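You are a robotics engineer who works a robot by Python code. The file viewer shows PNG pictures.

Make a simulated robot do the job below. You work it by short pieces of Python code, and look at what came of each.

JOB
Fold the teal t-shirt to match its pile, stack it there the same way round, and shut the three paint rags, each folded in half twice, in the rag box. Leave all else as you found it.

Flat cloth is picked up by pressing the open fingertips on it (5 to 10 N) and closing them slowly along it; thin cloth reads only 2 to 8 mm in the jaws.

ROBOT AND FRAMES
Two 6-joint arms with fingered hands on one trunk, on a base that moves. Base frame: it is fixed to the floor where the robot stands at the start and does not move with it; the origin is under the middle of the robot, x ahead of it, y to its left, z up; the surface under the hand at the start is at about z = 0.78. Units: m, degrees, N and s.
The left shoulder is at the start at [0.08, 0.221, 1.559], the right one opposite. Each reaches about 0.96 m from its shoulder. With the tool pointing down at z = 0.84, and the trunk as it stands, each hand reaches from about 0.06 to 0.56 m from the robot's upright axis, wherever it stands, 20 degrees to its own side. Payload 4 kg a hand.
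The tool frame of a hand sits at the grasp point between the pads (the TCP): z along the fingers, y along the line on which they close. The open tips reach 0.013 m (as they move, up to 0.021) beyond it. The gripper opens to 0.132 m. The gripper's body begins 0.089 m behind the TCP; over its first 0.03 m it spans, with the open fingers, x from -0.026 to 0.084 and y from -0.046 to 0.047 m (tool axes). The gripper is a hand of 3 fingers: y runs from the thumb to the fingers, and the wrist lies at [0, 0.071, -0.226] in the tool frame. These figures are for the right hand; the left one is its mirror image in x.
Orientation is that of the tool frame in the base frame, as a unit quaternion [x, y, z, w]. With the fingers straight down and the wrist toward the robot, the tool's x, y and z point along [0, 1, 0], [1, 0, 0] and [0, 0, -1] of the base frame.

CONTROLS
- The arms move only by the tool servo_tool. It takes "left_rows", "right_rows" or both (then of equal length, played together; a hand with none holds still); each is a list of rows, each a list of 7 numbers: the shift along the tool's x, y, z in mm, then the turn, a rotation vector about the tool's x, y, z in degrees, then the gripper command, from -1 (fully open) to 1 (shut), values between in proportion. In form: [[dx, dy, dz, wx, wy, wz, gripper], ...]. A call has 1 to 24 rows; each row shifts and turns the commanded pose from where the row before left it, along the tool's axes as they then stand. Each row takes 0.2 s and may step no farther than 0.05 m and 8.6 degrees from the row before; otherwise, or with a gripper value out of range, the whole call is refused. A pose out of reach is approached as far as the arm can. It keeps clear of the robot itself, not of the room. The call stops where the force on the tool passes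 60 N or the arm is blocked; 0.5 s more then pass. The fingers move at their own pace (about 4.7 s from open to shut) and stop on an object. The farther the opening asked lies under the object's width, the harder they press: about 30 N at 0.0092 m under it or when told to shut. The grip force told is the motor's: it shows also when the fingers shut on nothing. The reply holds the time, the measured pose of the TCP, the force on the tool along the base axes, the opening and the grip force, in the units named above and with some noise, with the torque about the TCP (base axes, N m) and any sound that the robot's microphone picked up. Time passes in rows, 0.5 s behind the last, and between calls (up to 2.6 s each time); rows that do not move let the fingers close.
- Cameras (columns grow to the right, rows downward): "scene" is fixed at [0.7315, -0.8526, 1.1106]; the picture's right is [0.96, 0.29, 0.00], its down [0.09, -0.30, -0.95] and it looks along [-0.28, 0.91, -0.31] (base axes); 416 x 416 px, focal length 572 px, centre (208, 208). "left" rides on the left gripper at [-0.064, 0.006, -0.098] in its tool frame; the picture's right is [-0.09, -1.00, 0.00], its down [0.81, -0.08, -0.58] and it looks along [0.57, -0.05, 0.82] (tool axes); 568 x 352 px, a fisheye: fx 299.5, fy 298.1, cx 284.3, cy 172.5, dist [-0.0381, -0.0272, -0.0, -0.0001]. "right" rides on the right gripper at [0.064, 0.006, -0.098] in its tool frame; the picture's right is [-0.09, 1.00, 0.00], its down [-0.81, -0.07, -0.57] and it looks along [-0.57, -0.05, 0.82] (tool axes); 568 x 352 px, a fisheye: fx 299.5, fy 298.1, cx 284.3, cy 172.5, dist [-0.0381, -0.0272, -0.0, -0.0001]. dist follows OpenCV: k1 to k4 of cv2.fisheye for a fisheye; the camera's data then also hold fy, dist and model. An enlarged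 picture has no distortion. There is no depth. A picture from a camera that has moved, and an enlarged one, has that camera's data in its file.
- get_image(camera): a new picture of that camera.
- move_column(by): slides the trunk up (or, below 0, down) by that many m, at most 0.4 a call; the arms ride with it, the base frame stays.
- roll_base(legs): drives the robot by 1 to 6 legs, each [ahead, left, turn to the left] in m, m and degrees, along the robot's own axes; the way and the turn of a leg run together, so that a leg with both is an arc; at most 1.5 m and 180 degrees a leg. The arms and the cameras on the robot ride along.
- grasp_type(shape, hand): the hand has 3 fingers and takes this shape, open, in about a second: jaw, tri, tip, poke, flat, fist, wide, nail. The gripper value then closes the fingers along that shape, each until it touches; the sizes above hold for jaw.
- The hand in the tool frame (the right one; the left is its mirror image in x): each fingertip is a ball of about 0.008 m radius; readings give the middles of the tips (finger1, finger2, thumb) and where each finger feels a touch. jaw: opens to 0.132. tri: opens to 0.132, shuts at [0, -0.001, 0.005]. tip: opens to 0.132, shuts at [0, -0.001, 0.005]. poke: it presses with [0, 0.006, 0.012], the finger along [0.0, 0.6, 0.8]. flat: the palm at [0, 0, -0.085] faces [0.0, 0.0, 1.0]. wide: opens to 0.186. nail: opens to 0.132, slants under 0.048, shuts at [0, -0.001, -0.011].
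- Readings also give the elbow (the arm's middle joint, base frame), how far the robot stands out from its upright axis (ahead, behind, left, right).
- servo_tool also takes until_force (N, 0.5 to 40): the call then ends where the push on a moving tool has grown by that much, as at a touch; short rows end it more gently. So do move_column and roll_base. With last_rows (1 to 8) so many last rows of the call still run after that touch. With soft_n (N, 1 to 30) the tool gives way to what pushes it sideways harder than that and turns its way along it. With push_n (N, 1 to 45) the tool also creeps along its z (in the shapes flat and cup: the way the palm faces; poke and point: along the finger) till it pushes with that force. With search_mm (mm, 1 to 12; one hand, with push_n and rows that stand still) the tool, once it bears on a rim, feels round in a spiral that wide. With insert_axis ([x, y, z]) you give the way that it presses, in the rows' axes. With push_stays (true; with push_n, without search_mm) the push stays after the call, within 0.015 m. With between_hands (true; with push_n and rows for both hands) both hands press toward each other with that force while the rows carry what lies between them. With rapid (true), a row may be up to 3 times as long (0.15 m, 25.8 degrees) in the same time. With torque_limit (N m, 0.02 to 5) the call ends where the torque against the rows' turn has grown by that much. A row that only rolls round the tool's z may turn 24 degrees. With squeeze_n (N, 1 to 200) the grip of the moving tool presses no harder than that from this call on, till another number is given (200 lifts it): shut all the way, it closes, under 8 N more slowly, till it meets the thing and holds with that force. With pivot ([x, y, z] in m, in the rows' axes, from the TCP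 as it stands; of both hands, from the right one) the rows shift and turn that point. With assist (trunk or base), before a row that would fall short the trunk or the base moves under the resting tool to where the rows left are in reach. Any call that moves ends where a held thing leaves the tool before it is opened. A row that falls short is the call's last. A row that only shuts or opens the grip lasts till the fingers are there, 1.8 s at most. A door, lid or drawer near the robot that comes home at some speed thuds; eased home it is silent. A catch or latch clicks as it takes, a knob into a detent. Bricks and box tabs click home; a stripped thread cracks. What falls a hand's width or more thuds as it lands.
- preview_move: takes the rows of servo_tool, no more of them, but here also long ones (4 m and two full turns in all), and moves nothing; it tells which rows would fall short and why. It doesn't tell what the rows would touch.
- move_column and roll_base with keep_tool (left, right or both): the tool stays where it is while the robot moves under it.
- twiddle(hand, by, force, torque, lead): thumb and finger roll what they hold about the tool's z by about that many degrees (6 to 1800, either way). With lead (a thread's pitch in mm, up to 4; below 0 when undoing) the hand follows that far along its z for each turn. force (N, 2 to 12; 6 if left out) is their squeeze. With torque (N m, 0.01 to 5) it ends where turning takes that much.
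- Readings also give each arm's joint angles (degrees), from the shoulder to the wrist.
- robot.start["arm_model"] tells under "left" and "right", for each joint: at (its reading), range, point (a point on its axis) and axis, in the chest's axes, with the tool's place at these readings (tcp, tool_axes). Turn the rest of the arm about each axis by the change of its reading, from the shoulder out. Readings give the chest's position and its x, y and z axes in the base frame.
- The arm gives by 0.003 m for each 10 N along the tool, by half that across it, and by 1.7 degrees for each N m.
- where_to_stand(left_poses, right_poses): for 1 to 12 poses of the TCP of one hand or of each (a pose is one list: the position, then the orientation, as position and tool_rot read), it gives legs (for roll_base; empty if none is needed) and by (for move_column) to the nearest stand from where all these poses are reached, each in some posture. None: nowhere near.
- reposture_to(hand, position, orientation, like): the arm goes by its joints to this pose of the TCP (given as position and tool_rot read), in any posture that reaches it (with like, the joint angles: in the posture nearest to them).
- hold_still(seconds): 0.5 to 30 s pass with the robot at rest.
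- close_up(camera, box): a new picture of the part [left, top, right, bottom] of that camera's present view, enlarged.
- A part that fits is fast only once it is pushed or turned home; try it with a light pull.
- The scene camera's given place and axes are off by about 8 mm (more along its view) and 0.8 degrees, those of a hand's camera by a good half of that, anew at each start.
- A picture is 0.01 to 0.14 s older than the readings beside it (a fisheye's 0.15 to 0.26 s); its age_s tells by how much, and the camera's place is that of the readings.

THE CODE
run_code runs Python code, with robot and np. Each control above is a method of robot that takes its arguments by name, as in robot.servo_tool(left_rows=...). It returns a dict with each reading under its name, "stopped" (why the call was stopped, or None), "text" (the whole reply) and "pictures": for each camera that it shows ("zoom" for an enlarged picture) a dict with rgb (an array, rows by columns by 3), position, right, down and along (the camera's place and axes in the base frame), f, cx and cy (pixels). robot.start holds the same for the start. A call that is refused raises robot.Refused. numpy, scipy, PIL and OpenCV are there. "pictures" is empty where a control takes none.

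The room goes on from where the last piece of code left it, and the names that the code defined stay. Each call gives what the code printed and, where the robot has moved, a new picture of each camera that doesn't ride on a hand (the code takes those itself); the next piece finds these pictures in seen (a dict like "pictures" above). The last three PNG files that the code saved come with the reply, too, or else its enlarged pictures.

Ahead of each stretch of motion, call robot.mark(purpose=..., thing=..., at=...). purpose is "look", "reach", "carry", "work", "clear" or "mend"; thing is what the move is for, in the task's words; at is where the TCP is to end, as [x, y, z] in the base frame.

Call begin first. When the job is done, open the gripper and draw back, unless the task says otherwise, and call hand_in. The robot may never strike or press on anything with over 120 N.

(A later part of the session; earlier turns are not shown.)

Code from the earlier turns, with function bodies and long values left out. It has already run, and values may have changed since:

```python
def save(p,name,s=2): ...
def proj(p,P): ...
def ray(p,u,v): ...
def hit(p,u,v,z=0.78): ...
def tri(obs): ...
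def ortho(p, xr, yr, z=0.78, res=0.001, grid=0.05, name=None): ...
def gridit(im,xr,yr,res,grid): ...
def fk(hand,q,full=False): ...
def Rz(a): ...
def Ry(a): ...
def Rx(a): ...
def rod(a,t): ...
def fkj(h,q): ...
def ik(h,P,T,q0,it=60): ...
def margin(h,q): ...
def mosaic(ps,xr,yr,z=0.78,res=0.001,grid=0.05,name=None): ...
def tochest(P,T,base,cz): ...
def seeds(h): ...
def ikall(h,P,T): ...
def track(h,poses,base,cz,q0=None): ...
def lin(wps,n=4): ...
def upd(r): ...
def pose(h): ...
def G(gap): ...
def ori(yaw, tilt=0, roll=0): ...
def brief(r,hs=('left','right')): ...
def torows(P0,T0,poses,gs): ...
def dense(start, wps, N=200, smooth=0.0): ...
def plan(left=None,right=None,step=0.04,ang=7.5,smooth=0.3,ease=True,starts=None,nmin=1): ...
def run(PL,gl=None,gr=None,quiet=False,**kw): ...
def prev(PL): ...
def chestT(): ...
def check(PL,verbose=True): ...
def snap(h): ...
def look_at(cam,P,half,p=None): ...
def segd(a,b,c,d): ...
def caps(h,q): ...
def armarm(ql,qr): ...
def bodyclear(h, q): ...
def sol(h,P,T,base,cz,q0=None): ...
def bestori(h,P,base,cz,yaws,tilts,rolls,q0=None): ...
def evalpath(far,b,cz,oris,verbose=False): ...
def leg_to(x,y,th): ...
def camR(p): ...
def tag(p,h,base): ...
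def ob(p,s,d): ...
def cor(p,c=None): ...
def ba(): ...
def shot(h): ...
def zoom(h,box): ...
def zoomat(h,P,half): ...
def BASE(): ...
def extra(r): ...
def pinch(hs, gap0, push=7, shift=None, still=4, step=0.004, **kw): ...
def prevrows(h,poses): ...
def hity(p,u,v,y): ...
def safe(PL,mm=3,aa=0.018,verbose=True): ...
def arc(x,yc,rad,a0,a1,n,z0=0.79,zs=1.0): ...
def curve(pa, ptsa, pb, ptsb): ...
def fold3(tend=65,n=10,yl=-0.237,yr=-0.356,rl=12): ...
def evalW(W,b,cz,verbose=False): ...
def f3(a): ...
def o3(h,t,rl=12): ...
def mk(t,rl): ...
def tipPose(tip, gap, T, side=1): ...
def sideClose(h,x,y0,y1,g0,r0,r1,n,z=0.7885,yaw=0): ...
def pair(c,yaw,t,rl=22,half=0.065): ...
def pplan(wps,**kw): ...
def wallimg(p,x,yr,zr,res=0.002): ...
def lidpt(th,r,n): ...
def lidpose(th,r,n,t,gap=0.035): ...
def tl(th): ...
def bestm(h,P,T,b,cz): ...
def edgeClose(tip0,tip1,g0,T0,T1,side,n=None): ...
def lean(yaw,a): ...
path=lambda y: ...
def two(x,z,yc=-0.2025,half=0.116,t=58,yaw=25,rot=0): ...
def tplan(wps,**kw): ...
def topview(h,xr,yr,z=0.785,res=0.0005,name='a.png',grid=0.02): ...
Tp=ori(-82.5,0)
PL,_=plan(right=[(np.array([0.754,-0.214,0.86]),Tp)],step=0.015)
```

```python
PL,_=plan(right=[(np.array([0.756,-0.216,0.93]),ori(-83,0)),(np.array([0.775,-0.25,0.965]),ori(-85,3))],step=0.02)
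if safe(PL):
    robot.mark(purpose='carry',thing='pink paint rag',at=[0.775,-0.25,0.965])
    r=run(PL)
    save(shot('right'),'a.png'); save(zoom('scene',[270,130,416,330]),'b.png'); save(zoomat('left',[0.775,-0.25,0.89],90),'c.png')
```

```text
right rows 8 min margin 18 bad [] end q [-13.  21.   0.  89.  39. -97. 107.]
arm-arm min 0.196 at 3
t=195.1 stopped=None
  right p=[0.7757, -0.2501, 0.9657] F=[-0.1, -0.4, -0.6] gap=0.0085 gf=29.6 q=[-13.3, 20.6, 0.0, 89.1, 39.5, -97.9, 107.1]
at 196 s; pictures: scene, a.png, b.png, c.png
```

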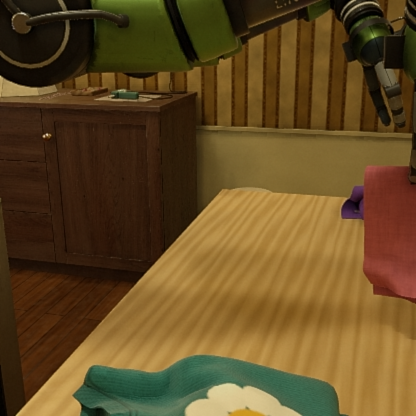

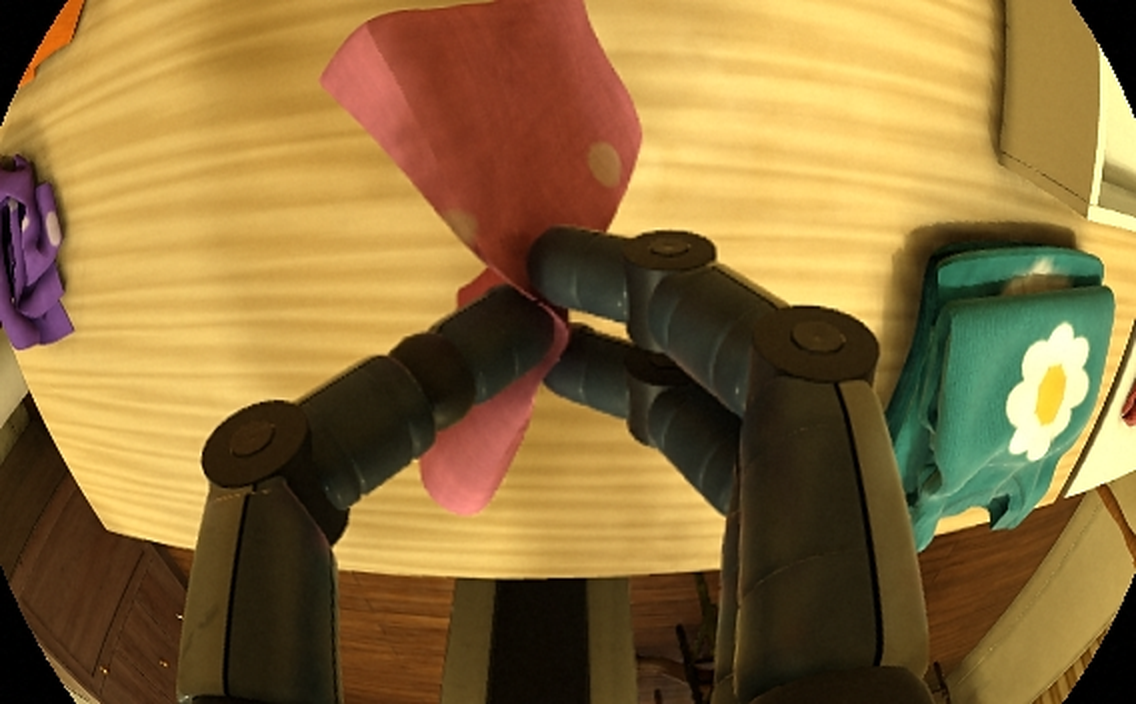

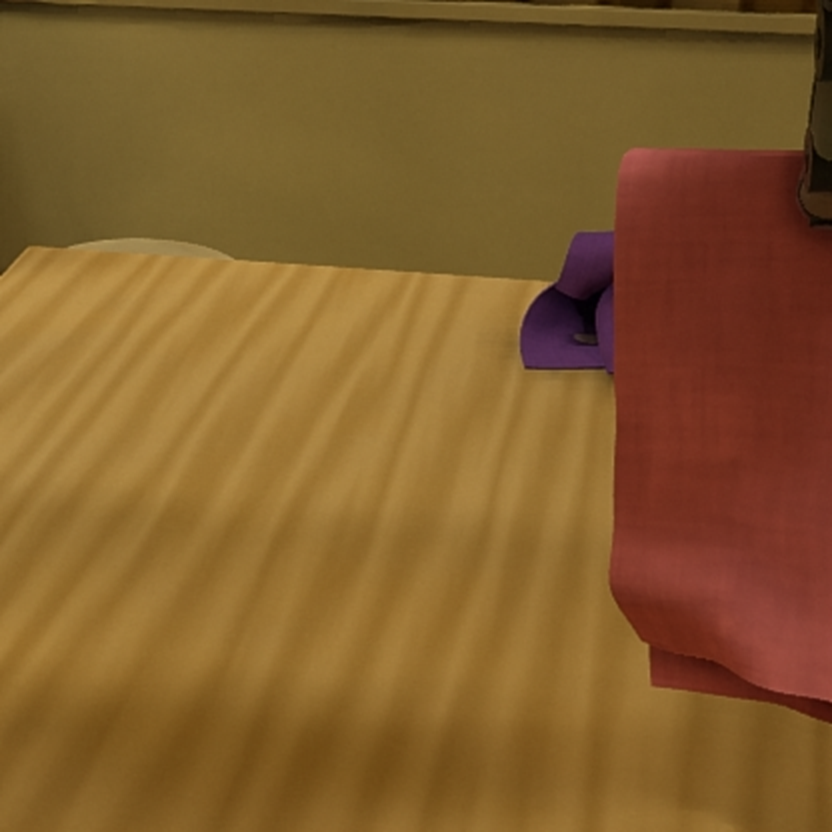

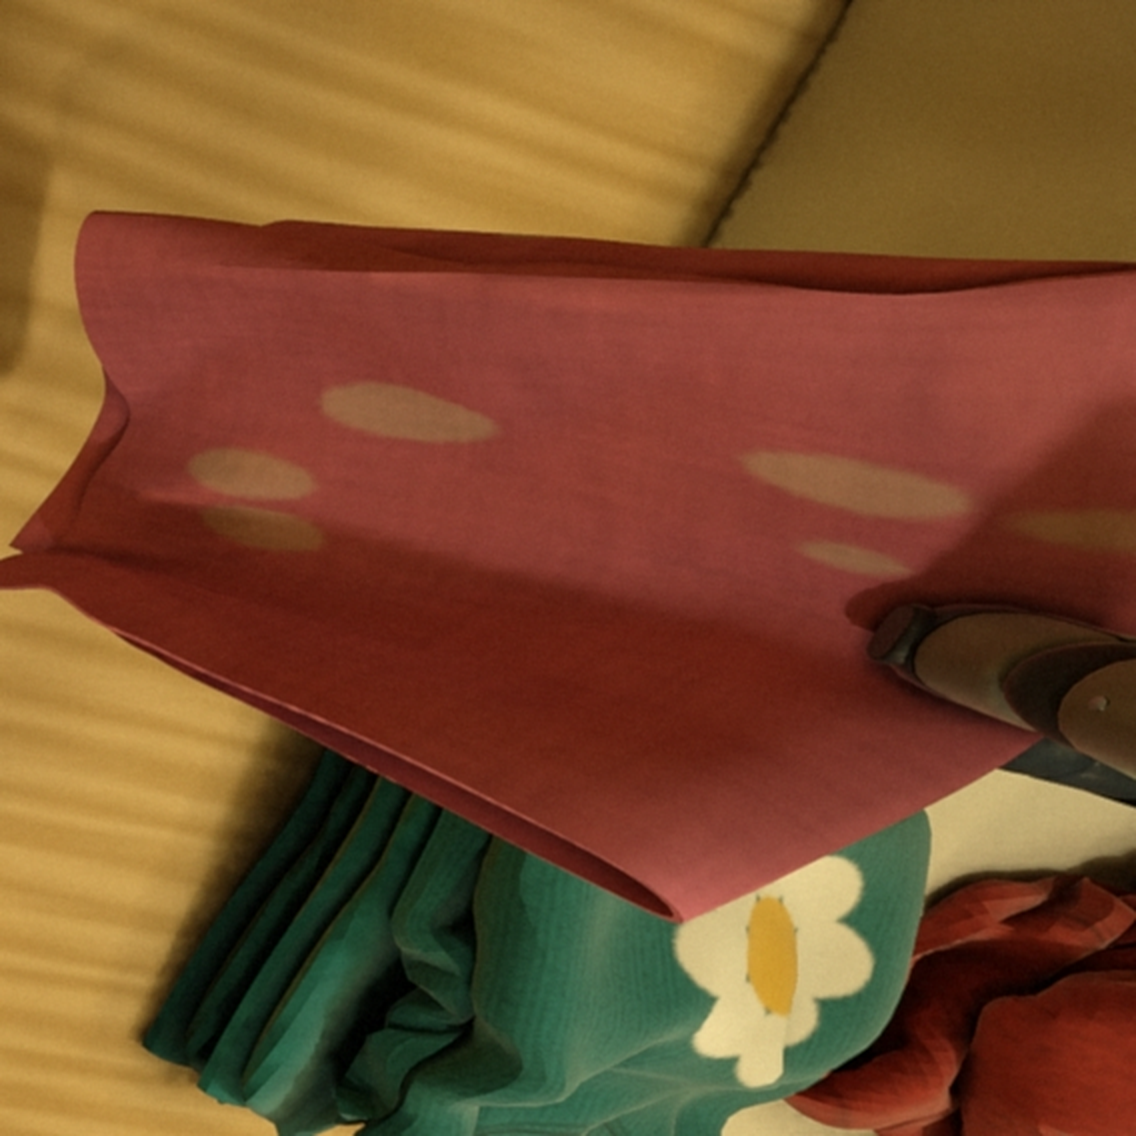

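```python
zs=zoom('scene',[270,130,416,330]); zl=zoomat('left',[0.775,-0.25,0.89],90)
print('top near',tri([(zs,625/2,152/2),(zl,680/2,918/2)]))
print('bottom near',tri([(zs,651/2,684/2),(zl,12/2,546/2)]))
def boxT(roll,t=0): return Rz(1.7)@Rx(roll)@ori(-90,t)
WB=[([0.86,-0.45,1.02],-12),([0.885,-0.63,1.02],-18),([0.885,-0.675,0.93],-24),([0.885,-0.66,0.885],-40),([0.885,-0.635,0.822],-35)]
for b in [(0.197,-0.218),(0.22,-0.218),(0.24,-0.218),(0.26,-0.218),(0.28,-0.218)]:
    for cz in (1.33,1.37,1.41,1.45):
        print(b,cz,[bestm('right',np.array(P),boxT(rl),(b[0]+0.006,b[1],0.5),cz) for P,rl in WB], 'cur',bestm('right',*pose('right'),(b[0]+0.006,b[1],0.5),cz))
```

```text
top near (array([ 0.7168, -0.2263,  0.961 ]), [0.0005835605499616159, 0.0005835605499616143])
bottom near (array([ 0.7358, -0.245 ,  0.8187]), [0.0009089782220034721, 0.000908978222003165])
(0.197, -0.218) 1.33 [-27, -26, 3, 13, 21] cur 4
(0.197, -0.218) 1.37 [-15, -13, 9, 20, 27] cur 8
(0.197, -0.218) 1.41 [-2, 0, 15, 27, 11] cur 13
(0.197, -0.218) 1.45 [4, 5, 23, 19, -20] cur 17
(0.22, -0.218) 1.33 [-35, -37, -1, 10, 18] cur 3
(0.22, -0.218) 1.37 [-22, -24, 5, 16, 25] cur 7
(0.22, -0.218) 1.41 [-9, -10, 11, 23, 27] cur 12
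(0.22, -0.218) 1.45 [2, 2, 17, 31, 8] cur 16
(0.24, -0.218) 1.33 [-41, -45, -9, 8, 15] cur 2
(0.24, -0.218) 1.37 [-28, -32, 2, 14, 22] cur 6
(0.24, -0.218) 1.41 [-15, -18, 8, 20, 29] cur 11
(0.24, -0.218) 1.45 [-1, -3, 14, 27, 23] cur 16
(0.26, -0.218) 1.33 [-47, -54, -17, 5, 13] cur 1
(0.26, -0.218) 1.37 [-34, -40, -1, 11, 19] cur 6
(0.26, -0.218) 1.41 [-20, -25, 5, 18, 26] cur 10
(0.26, -0.218) 1.45 [-5, -10, 11, 25, 32] cur 15
(0.28, -0.218) 1.33 [-53, -62, -24, 3, 11] cur 1
(0.28, -0.218) 1.37 [-39, -47, -7, 9, 17] cur 5
(0.28, -0.218) 1.41 [-25, -32, 3, 16, 24] cur 10
(0.28, -0.218) 1.45 [-10, -17, 9, 22, 32] cur 15
at 196 s; pictures: 432_zoom.png, 433_zoom.png
```

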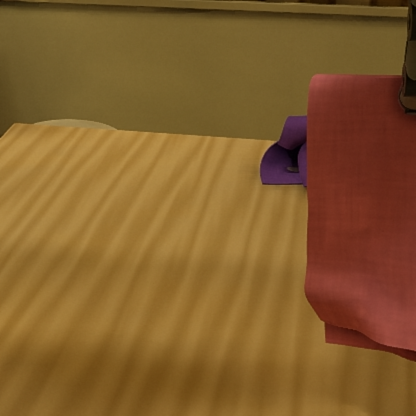

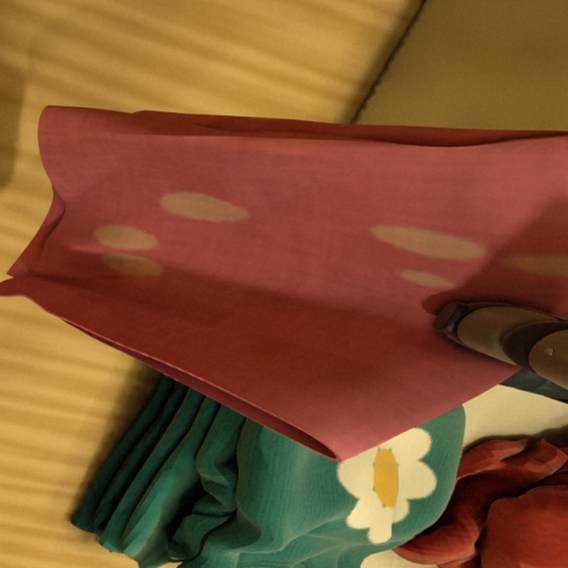

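```python
def boxT(roll,t=0): return Rz(1.7)@Rx(roll)@ori(-90,t)
b=(0.197,-0.218)
for cz in (1.41,1.43,1.45):
  for t in (0,5,10):
    WB=[([0.85,-0.45,1.03],-12,t+6),([0.875,-0.62,1.03],-18,t+6),([0.878,-0.665,0.94],-24,t),([0.88,-0.645,0.89],-42,t),([0.88,-0.625,0.83],-35,t)]
    print(cz,t,[bestm('right',np.array(P),boxT(rl,tt),(b[0]+0.006,b[1],0.5),cz) for P,rl,tt in WB])
print(boxT(-35,8).round(2))
```

```text
1.41 0 [-2, -4, 12, 25, 21]
1.41 5 [2, 0, 12, 26, 31]
1.41 10 [4, 2, 14, 27, 35]
1.43 0 [2, 1, 15, 29, 11]
1.43 5 [4, 3, 15, 30, 24]
1.43 10 [7, 5, 16, 31, 33]
1.45 0 [4, 4, 18, 25, -33]
1.45 5 [7, 5, 19, 33, 16]
1.45 10 [9, 7, 20, 35, 26]
[[ 0.99  0.02  0.16]
 [ 0.11 -0.82 -0.56]
 [ 0.11  0.57 -0.81]]
at 196 s; pictures: none, as the robot has not moved
```

```python
WB=[([0.85,-0.44,1.032],-12,13),([0.875,-0.615,1.03],-18,13),([0.878,-0.66,0.945],-24,5)]
PL,_=plan(right=[(np.array(P),boxT(rl,t)) for P,rl,t in WB],step=0.028)
if safe(PL):
    robot.mark(purpose='carry',thing='pink paint rag',at=[0.878,-0.66,0.945])
    r=run(PL)
    save(shot('right'),'a.png'); save(zoomat('left',[0.88,-0.66,0.88],60),'c.png')
```

```text
right rows 19 min margin 6 bad [] end q [ 19.  39.   0.  56.  17. -97.  69.]
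arm-arm min 0.239 at 0
t=201.3 stopped=None
  right p=[0.8771, -0.6603, 0.9452] F=[0.9, -0.1, -1.1] gap=0.0085 gf=29.9 q=[19.0, 37.6, 0.0, 59.4, 16.7, -98.2, 69.0]
at 201 s; pictures: scene, a.png, c.png
```

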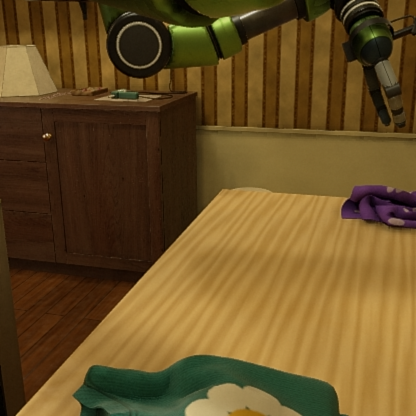

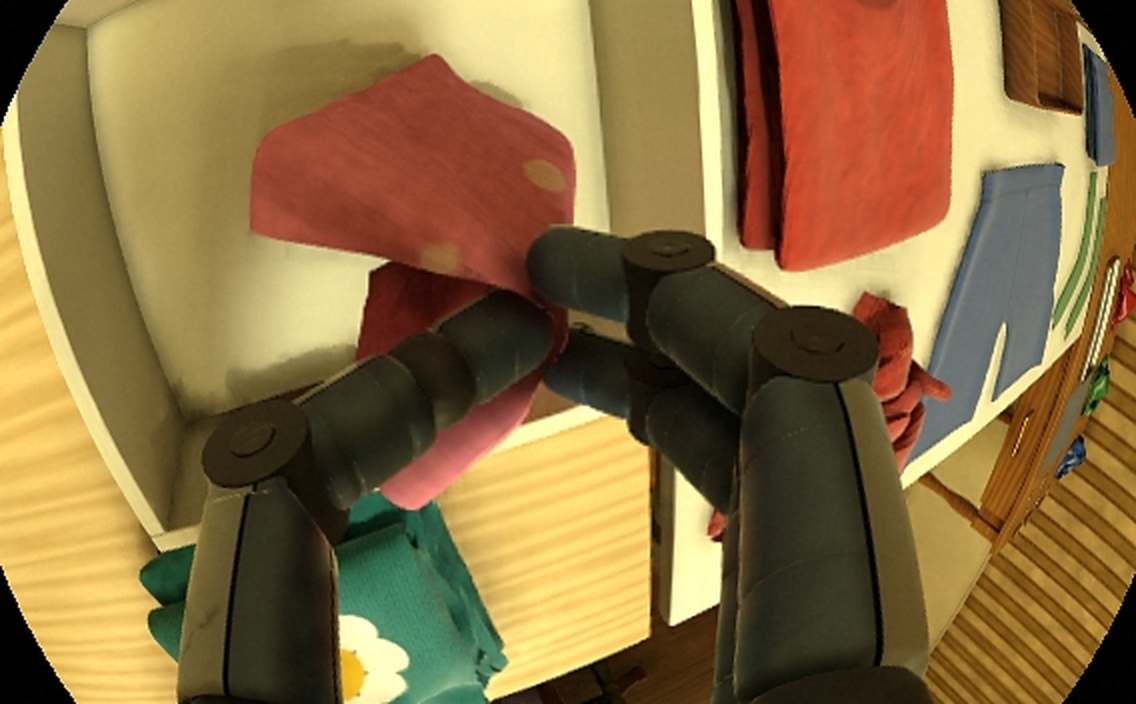

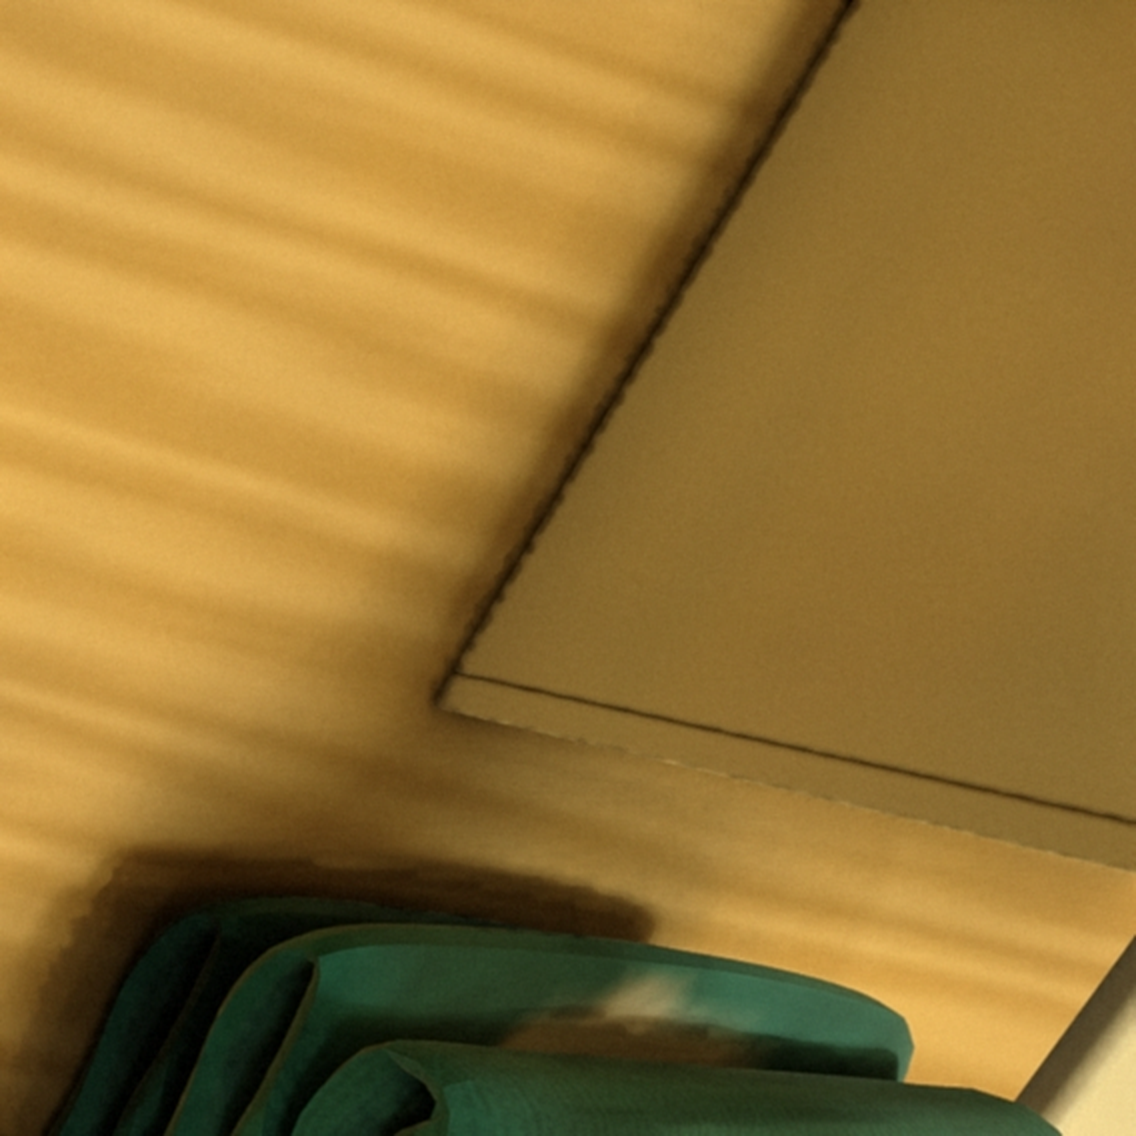

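```python
p=shot('right')
for n,(u,v),z in [('far bottom',(435,55),0.805),('mid bottom',(574,150),0.81),('near bottom',(370,270),0.805),('near b2',(357,358),0.86),('far top',(250,230),0.93),('near top',(410,508),0.935),('floor R',(590,10),0.788),('floor R2',(608,225),0.788),('floor L',(88,30),0.788),('floor LN',(185,422),0.788),('rim LN',(165,530),0.869),('rim R',(703,230),0.869),('rim front',(590,408),0.869)]:
    print(n,hit(p,u/2,v/2,z).round(3))
save(zoom('right',[100,0,330,200]),'a.png')
```

```text
far bottom [ 0.934 -0.676  0.805]
mid bottom [ 0.885 -0.731  0.81 ]
near bottom [ 0.849 -0.637  0.805]
near b2 [ 0.838 -0.623  0.86 ]
far top [ 0.905 -0.609  0.93 ]
near top [ 0.832 -0.627  0.935]
floor R [ 0.95  -0.754  0.788]
floor R2 [ 0.84  -0.756  0.788]
floor L [ 0.993 -0.52   0.788]
floor LN [ 0.794 -0.525  0.788]
rim LN [ 0.794 -0.526  0.869]
rim R [ 0.859 -0.756  0.869]
rim front [ 0.796 -0.704  0.869]
at 201 s; pictures: a.png
```

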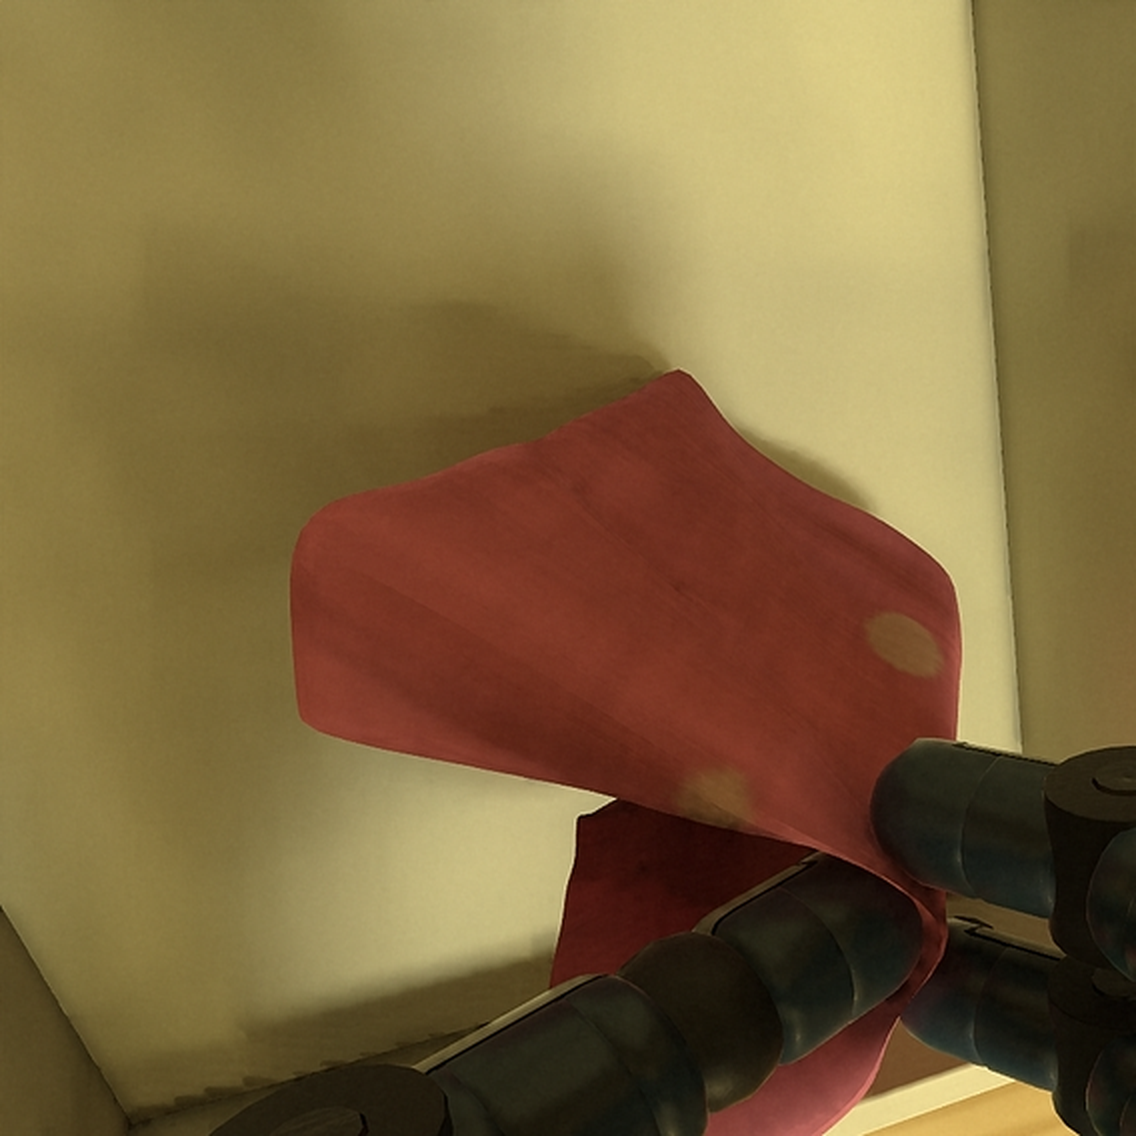

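```python
def bestq(h,P,T,b,cz,seeds=None):
    Pc,Tc=tochest(np.array(P),T,b,cz); out=[]
    for s in seeds or ([0,10,0,90,40,-80,80],[0,30,0,60,70,-50,100],[0,0,0,110,10,-90,20],[20,10,0,90,90,-60,80],[20,30,0,60,90,-60,150],[20,30,0,60,-40,-60,-100],[20,30,0,60,0,-60,-160],[20,30,0,60,0,-60,160]):
        q,e=ik(h,Pc,Tc,s,60)
        if e<1e-3: out.append((round(margin(h,q)),tuple(np.round(q).astype(int))))
    return sorted(set(out),reverse=True)[:2]
b=(0.203,-0.218,0.5)
for cz in (1.45,1.40,1.35):
    print('chest',cz)
    for n,P,T in [('A hi',[0.878,-0.60,0.94],Rx(15)@ori(-90,10)),('A lo',[0.878,-0.675,0.825],Rx(15)@ori(-90,10)),('E lo',[0.878,-0.675,0.825],ori(-90,15)),
                  ('C hi',[0.90,-0.64,0.94],ori(-178,25)),('C lo',[0.865,-0.64,0.825],ori(-178,20)),('D hi',[0.878,-0.66,0.94],Rx(-25)@ori(92,5)),('D lo',[0.878,-0.63,0.825],Rx(-35)@ori(92,5)),('D pinch',[0.754,-0.214,0.795],ori(92,0))]:
        print('  ',n,bestq('right',P,T,b,cz))
```

```text
chest 1.45
   A hi [(14, (np.int64(28), np.int64(45), np.int64(0), np.int64(38), np.int64(53), np.int64(-101), np.int64(62)))]
   A lo []
   E lo []
   C hi [(34, (np.int64(25), np.int64(19), np.int64(0), np.int64(78), np.int64(37), np.int64(-41), np.int64(138)))]
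   C lo [(46, (np.int64(26), np.int64(18), np.int64(0), np.int64(62), np.int64(47), np.int64(-32), np.int64(123)))]
   D hi [(36, (np.int64(7), np.int64(33), np.int64(0), np.int64(56), np.int64(115), np.int64(79), np.int64(90))), (36, (np.int64(7), np.int64(33), np.int64(0), np.int64(56), np.int64(-65), np.int64(-79), np.int64(-90)))]
   D lo []
   D pinch [(21, (np.int64(-32), np.int64(34), np.int64(0), np.int64(39), np.int64(-34), np.int64(-94), np.int64(-56))), (21, (np.int64(-32), np.int64(34), np.int64(0), np.int64(38), np.int64(-34), np.int64(-94), np.int64(-56)))]
chest 1.4
   A hi [(8, (np.int64(28), np.int64(43), np.int64(0), np.int64(50), np.int64(55), np.int64(-107), np.int64(71)))]
   A lo []
   E lo [(9, (np.int64(30), np.int64(48), np.int64(0), np.int64(25), np.int64(41), np.int64(-86), np.int64(47))), (8, (np.int64(30), np.int64(48), np.int64(0), np.int64(24), np.int64(41), np.int64(-86), np.int64(47)))]
   C hi [(27, (np.int64(25), np.int64(20), np.int64(0), np.int64(85), np.int64(32), np.int64(-47), np.int64(145)))]
   C lo [(38, (np.int64(26), np.int64(17), np.int64(0), np.int64(73), np.int64(38), np.int64(-39), np.int64(134)))]
   D hi [(33, (np.int64(7), np.int64(33), np.int64(0), np.int64(65), np.int64(116), np.int64(82), np.int64(82))), (33, (np.int64(7), np.int64(33), np.int64(0), np.int64(65), np.int64(-64), np.int64(-82), np.int64(-98)))]
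   D lo [(4, (np.int64(1), np.int64(44), np.int64(0), np.int64(20), np.int64(101), np.int64(78), np.int64(118))), (4, (np.int64(1), np.int64(43), np.int64(0), np.int64(20), np.int64(-79), np.int64(-78), np.int64(-62)))]
   D pinch [(11, (np.int64(-31), np.int64(30), np.int64(0), np.int64(54), np.int64(145), np.int64(104), np.int64(117))), (11, (np.int64(-32), np.int64(30), np.int64(0), np.int64(54), np.int64(-35), np.int64(-104), np.int64(-63)))]
chest 1.35
   A hi [(4, (np.int64(28), np.int64(43), np.int64(0), np.int64(58), np.int64(58), np.int64(-111), np.int64(78)))]
   A lo []
   E lo [(19, (np.int64(30), np.int64(43), np.int64(0), np.int64(44), np.int64(41), np.int64(-96), np.int64(56))), (19, (np.int64(30), np.int64(42), np.int64(0), np.int64(44), np.int64(41), np.int64(-96), np.int64(56)))]
   C hi [(22, (np.int64(25), np.int64(22), np.int64(0), np.int64(91), np.int64(29), np.int64(-54), np.int64(150)))]
   C lo [(31, (np.int64(26), np.int64(16), np.int64(0), np.int64(82), np.int64(33), np.int64(-46), np.int64(141)))]
   D hi [(29, (np.int64(7), np.int64(33), np.int64(0), np.int64(72), np.int64(-63), np.int64(-86), np.int64(-105)))]
   D lo [(29, (np.int64(1), np.int64(35), np.int64(0), np.int64(45), np.int64(104), np.int64(82), np.int64(101))), (29, (np.int64(1), np.int64(35), np.int64(0), np.int64(45), np.int64(-76), np.int64(-82), np.int64(-79)))]
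   D pinch [(4, (np.int64(-31), np.int64(28), np.int64(0), np.int64(65), np.int64(-37), np.int64(-111), np.int64(-68)))]
at 201 s; pictures: none, as the robot has not moved
```

```python
P0,T0=pose('right')
def intool(p,u,v,x):
    w=T0.T@ray(p,u,v); o=T0.T@(np.array(p['position'])-P0); return (o+w*(x-o[0])/w[0]).round(4)
for n,(u,v),x in [('dist joint',(668,248),0.023),('dist joint outer',(716,250),0.023),('mid joint',(817,342),0.025),('mid joint outer',(880,345),0.025),('prox outer',(925,600),0.022),('prox outer2',(928,690),0.022),('thumb mid',(255,440),0.012),('thumb mid outer',(203,450),0.012),('thumb prox outer',(180,690),0.01)]:
    print(n,intool(p,u/2,v/2,x))
def rimclear(P,T):
    d=np.array([0.795,P[1],0.869])-np.array(P); return (T.T@d).round(3)
for x,z,t in [(0.868,0.825,20),(0.868,0.825,15),(0.872,0.83,20),(0.875,0.835,25),(0.89,0.86,35),(0.90,0.88,40)]:
    print(x,z,t,rimclear([x,-0.64,z],ori(-178,t)))
```

```text
dist joint [ 0.023   0.0243 -0.018 ]
dist joint outer [ 0.023   0.0314 -0.0198]
mid joint [ 0.025   0.037  -0.0484]
mid joint outer [ 0.025   0.0446 -0.0501]
prox outer [ 0.022   0.0374 -0.081 ]
prox outer2 [ 0.022   0.035  -0.0893]
thumb mid [ 0.012  -0.0382 -0.044 ]
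thumb mid outer [ 0.012  -0.0478 -0.0462]
thumb prox outer [ 0.01   -0.0361 -0.085 ]
0.868 0.825 20 [-0.002  0.054 -0.066]
0.868 0.825 15 [-0.002  0.059 -0.061]
0.872 0.83 20 [-0.002  0.059 -0.063]
0.875 0.835 25 [-0.002  0.058 -0.065]
0.89 0.86 35 [-0.003  0.073 -0.062]
0.9 0.88 40 [-0.003  0.087 -0.059]
at 201 s; pictures: none, as the robot has not moved
```

```python
PL,_=plan(right=[(np.array([0.895,-0.65,0.953]),Rz(-44)@ori(-90,0)),(np.array([0.915,-0.64,0.938]),Rz(1.7)@ori(-180,25))],step=0.028,ang=7)
PL,_=plan(right=[(np.array([0.915,-0.64,0.94]),Rz(1.7)@ori(-180,25))],step=0.028,ang=6.5)
for P,T in PL['right'][::3]: print(P.round(3),(P+0.14*T[:,2]).round(3))
if safe(PL):
    robot.mark(purpose='carry',thing='pink paint rag',at=[0.915,-0.64,0.94])
    r=run(PL)
    p=shot('right'); save(p,'a.png')
```

```text
[ 0.878 -0.66   0.945] [ 0.893 -0.714  0.817]
[ 0.885 -0.656  0.944] [ 0.901 -0.695  0.811]
[ 0.892 -0.652  0.943] [ 0.914 -0.677  0.807]
[ 0.9   -0.648  0.942] [ 0.93  -0.661  0.806]
[ 0.907 -0.644  0.941] [ 0.95  -0.648  0.808]
[ 0.914 -0.641  0.94 ] [ 0.971 -0.639  0.812]
right rows 17 min margin 19 bad [] end q [ 24.  22.   0.  74.  37. -39. 138.]
arm-arm min 0.322 at 11
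t=205.6 stopped=None
  right p=[0.9154, -0.6393, 0.94] F=[0.5, -2.1, 0.4] gap=0.0083 gf=29.6 q=[23.5, 21.2, 0.0, 75.5, 36.2, -39.9, 139.6]
at 206 s; pictures: scene, a.png
```

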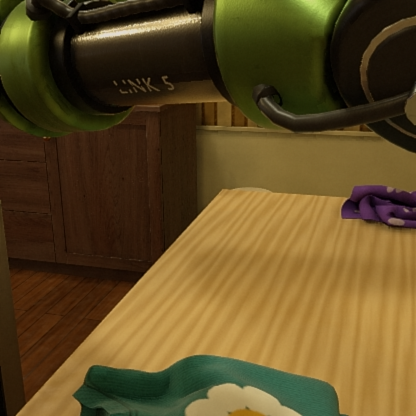

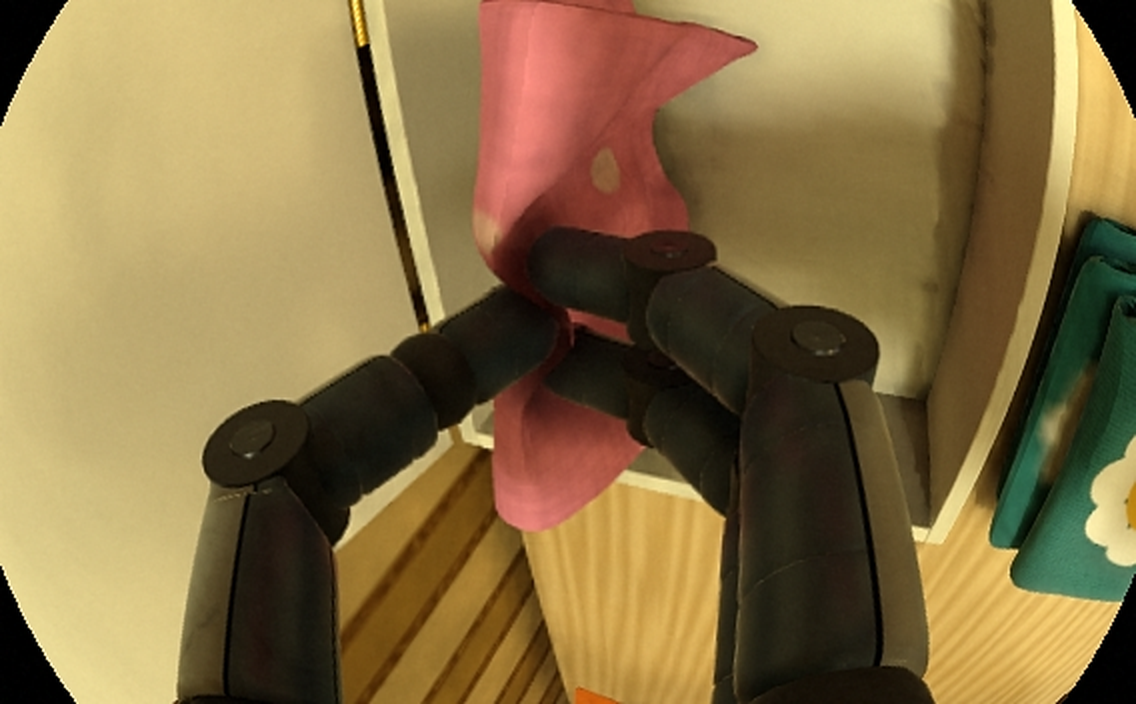

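```python
for n,(u,v),z in [('corner',(755,45),0.80),('corner',(755,45),0.82),('hem',(655,110),0.795),('hem2',(688,215),0.795),('hem3',(632,0),0.795),('side top',(482,2),0.92),('other top',(530,528),0.93)]:
    print(n,hit(p,u/2,v/2,z).round(3))
save(zoom('right',[220,0,400,180]),'a.png'); save(zoom('right',[220,130,400,290]),'b.png')
pl=shot('left'); save(pl,'c.png'); print(proj(pl,np.array([0.915,-0.64,0.9]))*2)
```

```text
corner [ 0.894 -0.679  0.8  ]
corner [ 0.892 -0.681  0.82 ]
hem [ 0.936 -0.648  0.795]
hem2 [ 0.922 -0.602  0.795]
hem3 [ 0.943 -0.695  0.795]
side top [ 0.932 -0.701  0.92 ]
other top [ 0.934 -0.551  0.93 ]
[1218.2213  328.2865]
at 207 s; pictures: a.png, b.png, c.png
```

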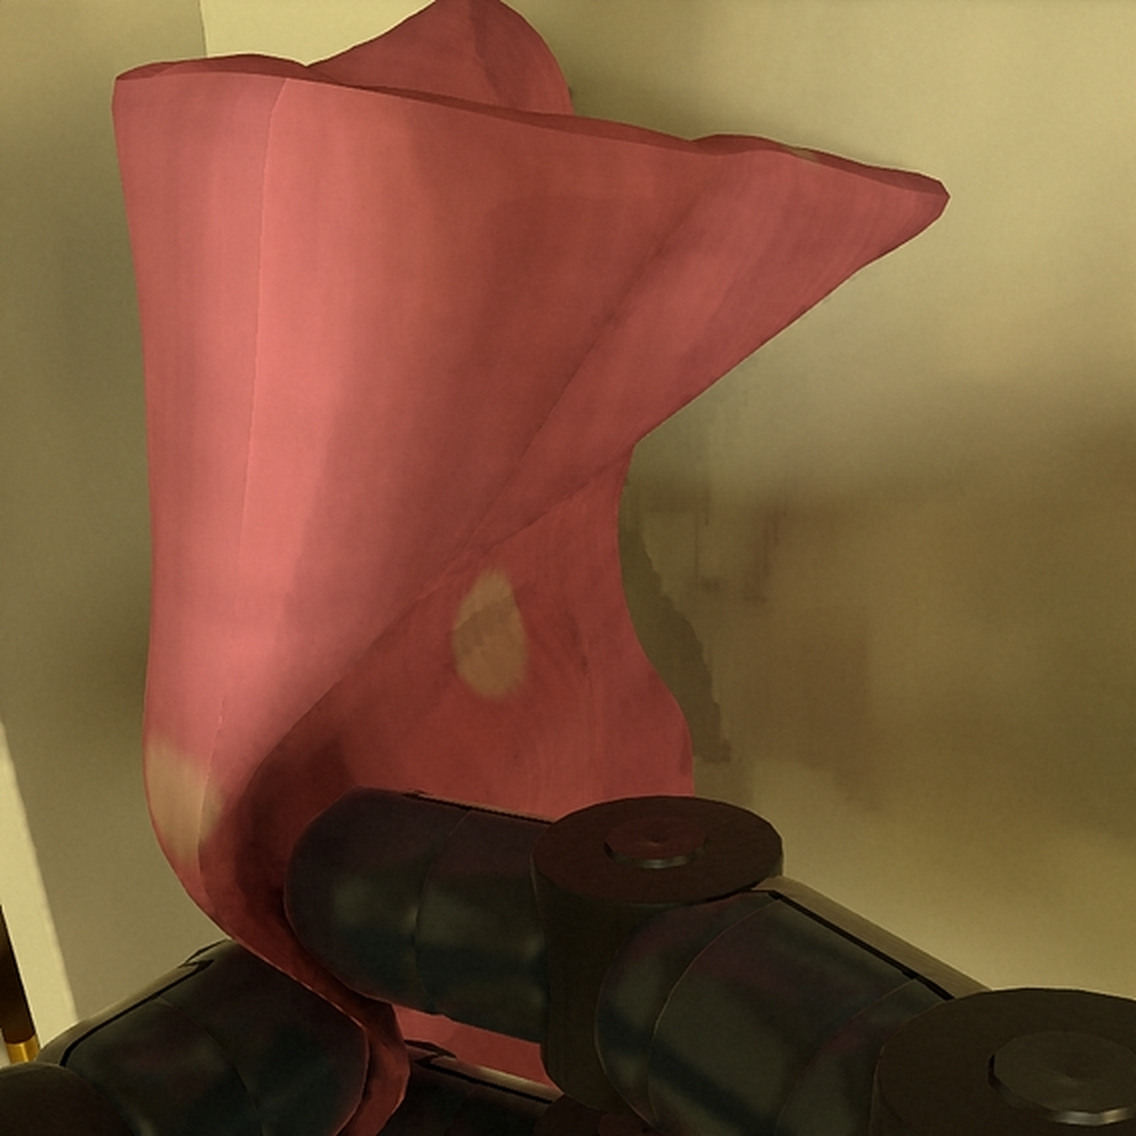

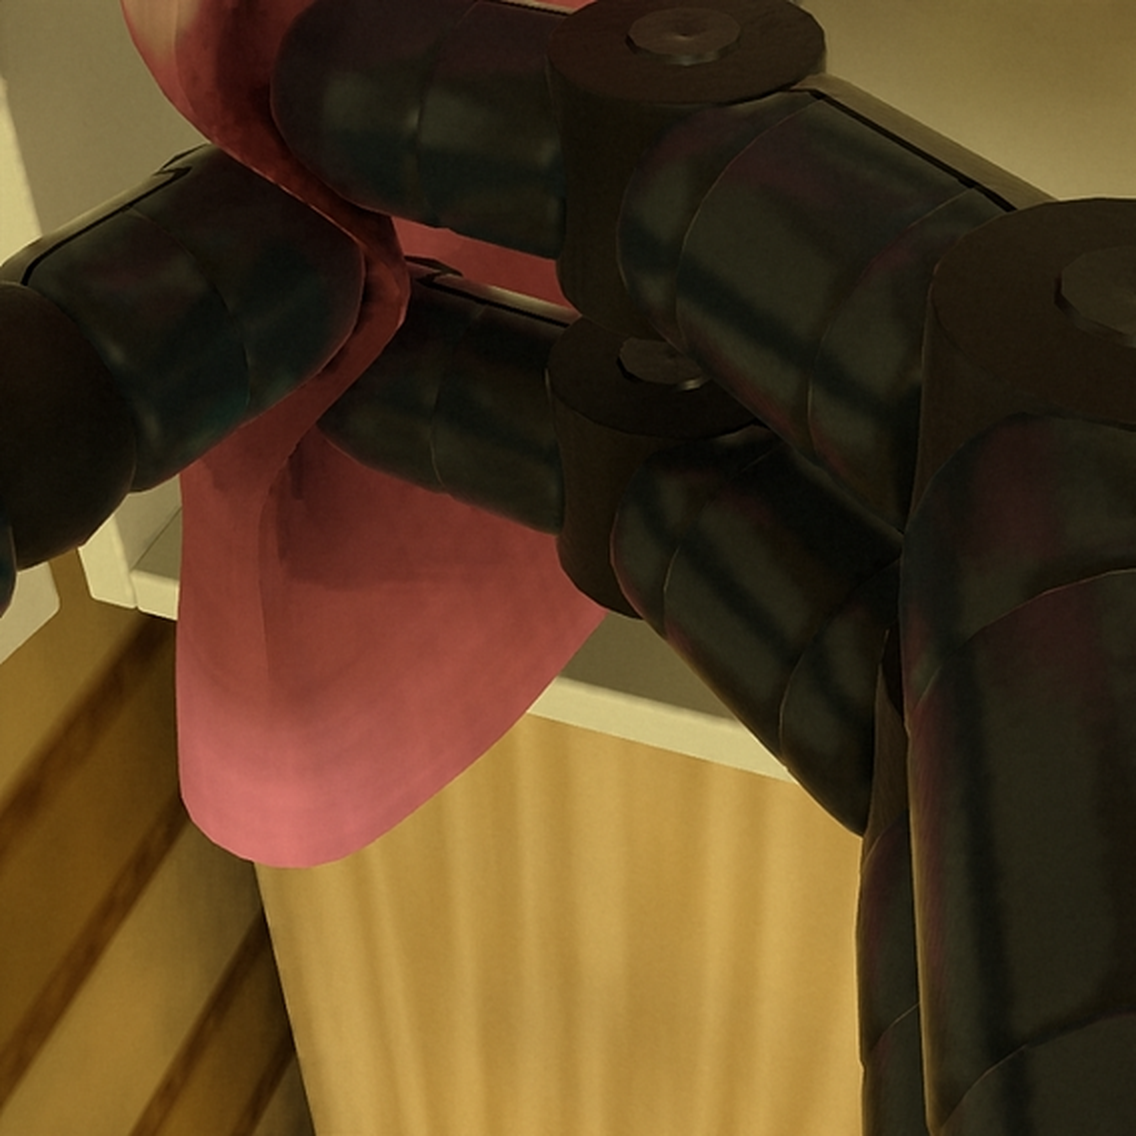

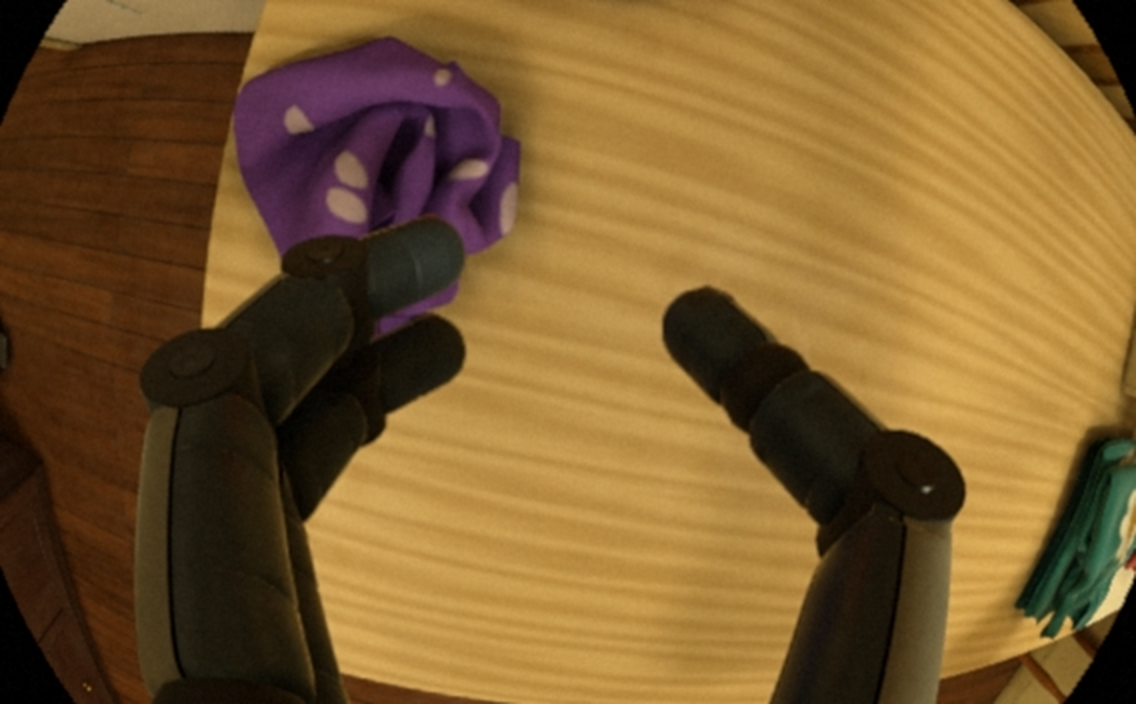

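```python
def cT(t): return Rz(1.7)@ori(-180,t)
PL1,_=plan(right=[(np.array([0.976,-0.638,0.946]),cT(27))],step=0.014)
PL2,_=plan(right=[(np.array([0.945,-0.639,0.921]),cT(31)),(np.array([0.908,-0.64,0.885]),cT(33))],step=0.010,starts={'right':PL1['right'][-1]})
PL={'right':PL1['right']+[PL1['right'][-1]]+PL2['right']}
if safe(PL):
    robot.mark(purpose='carry',thing='pink paint rag',at=[0.908,-0.64,0.885])
    r=run(PL)
    p=shot('right'); save(p,'a.png'); save(zoom('right',[160,0,380,190]),'b.png')
```

```text
right rows 18 min margin 33 bad [] end q [ 25.  18.   0.  66.  64. -28. 110.]
arm-arm min 0.322 at 17
t=211.2 stopped=None
  right p=[0.9076, -0.6402, 0.8849] F=[0.9, -1.6, 0.8] gap=0.0083 gf=30.1 q=[25.2, 17.7, 0.0, 67.1, 63.6, -28.5, 111.1]
at 212 s; pictures: scene, a.png, b.png
```

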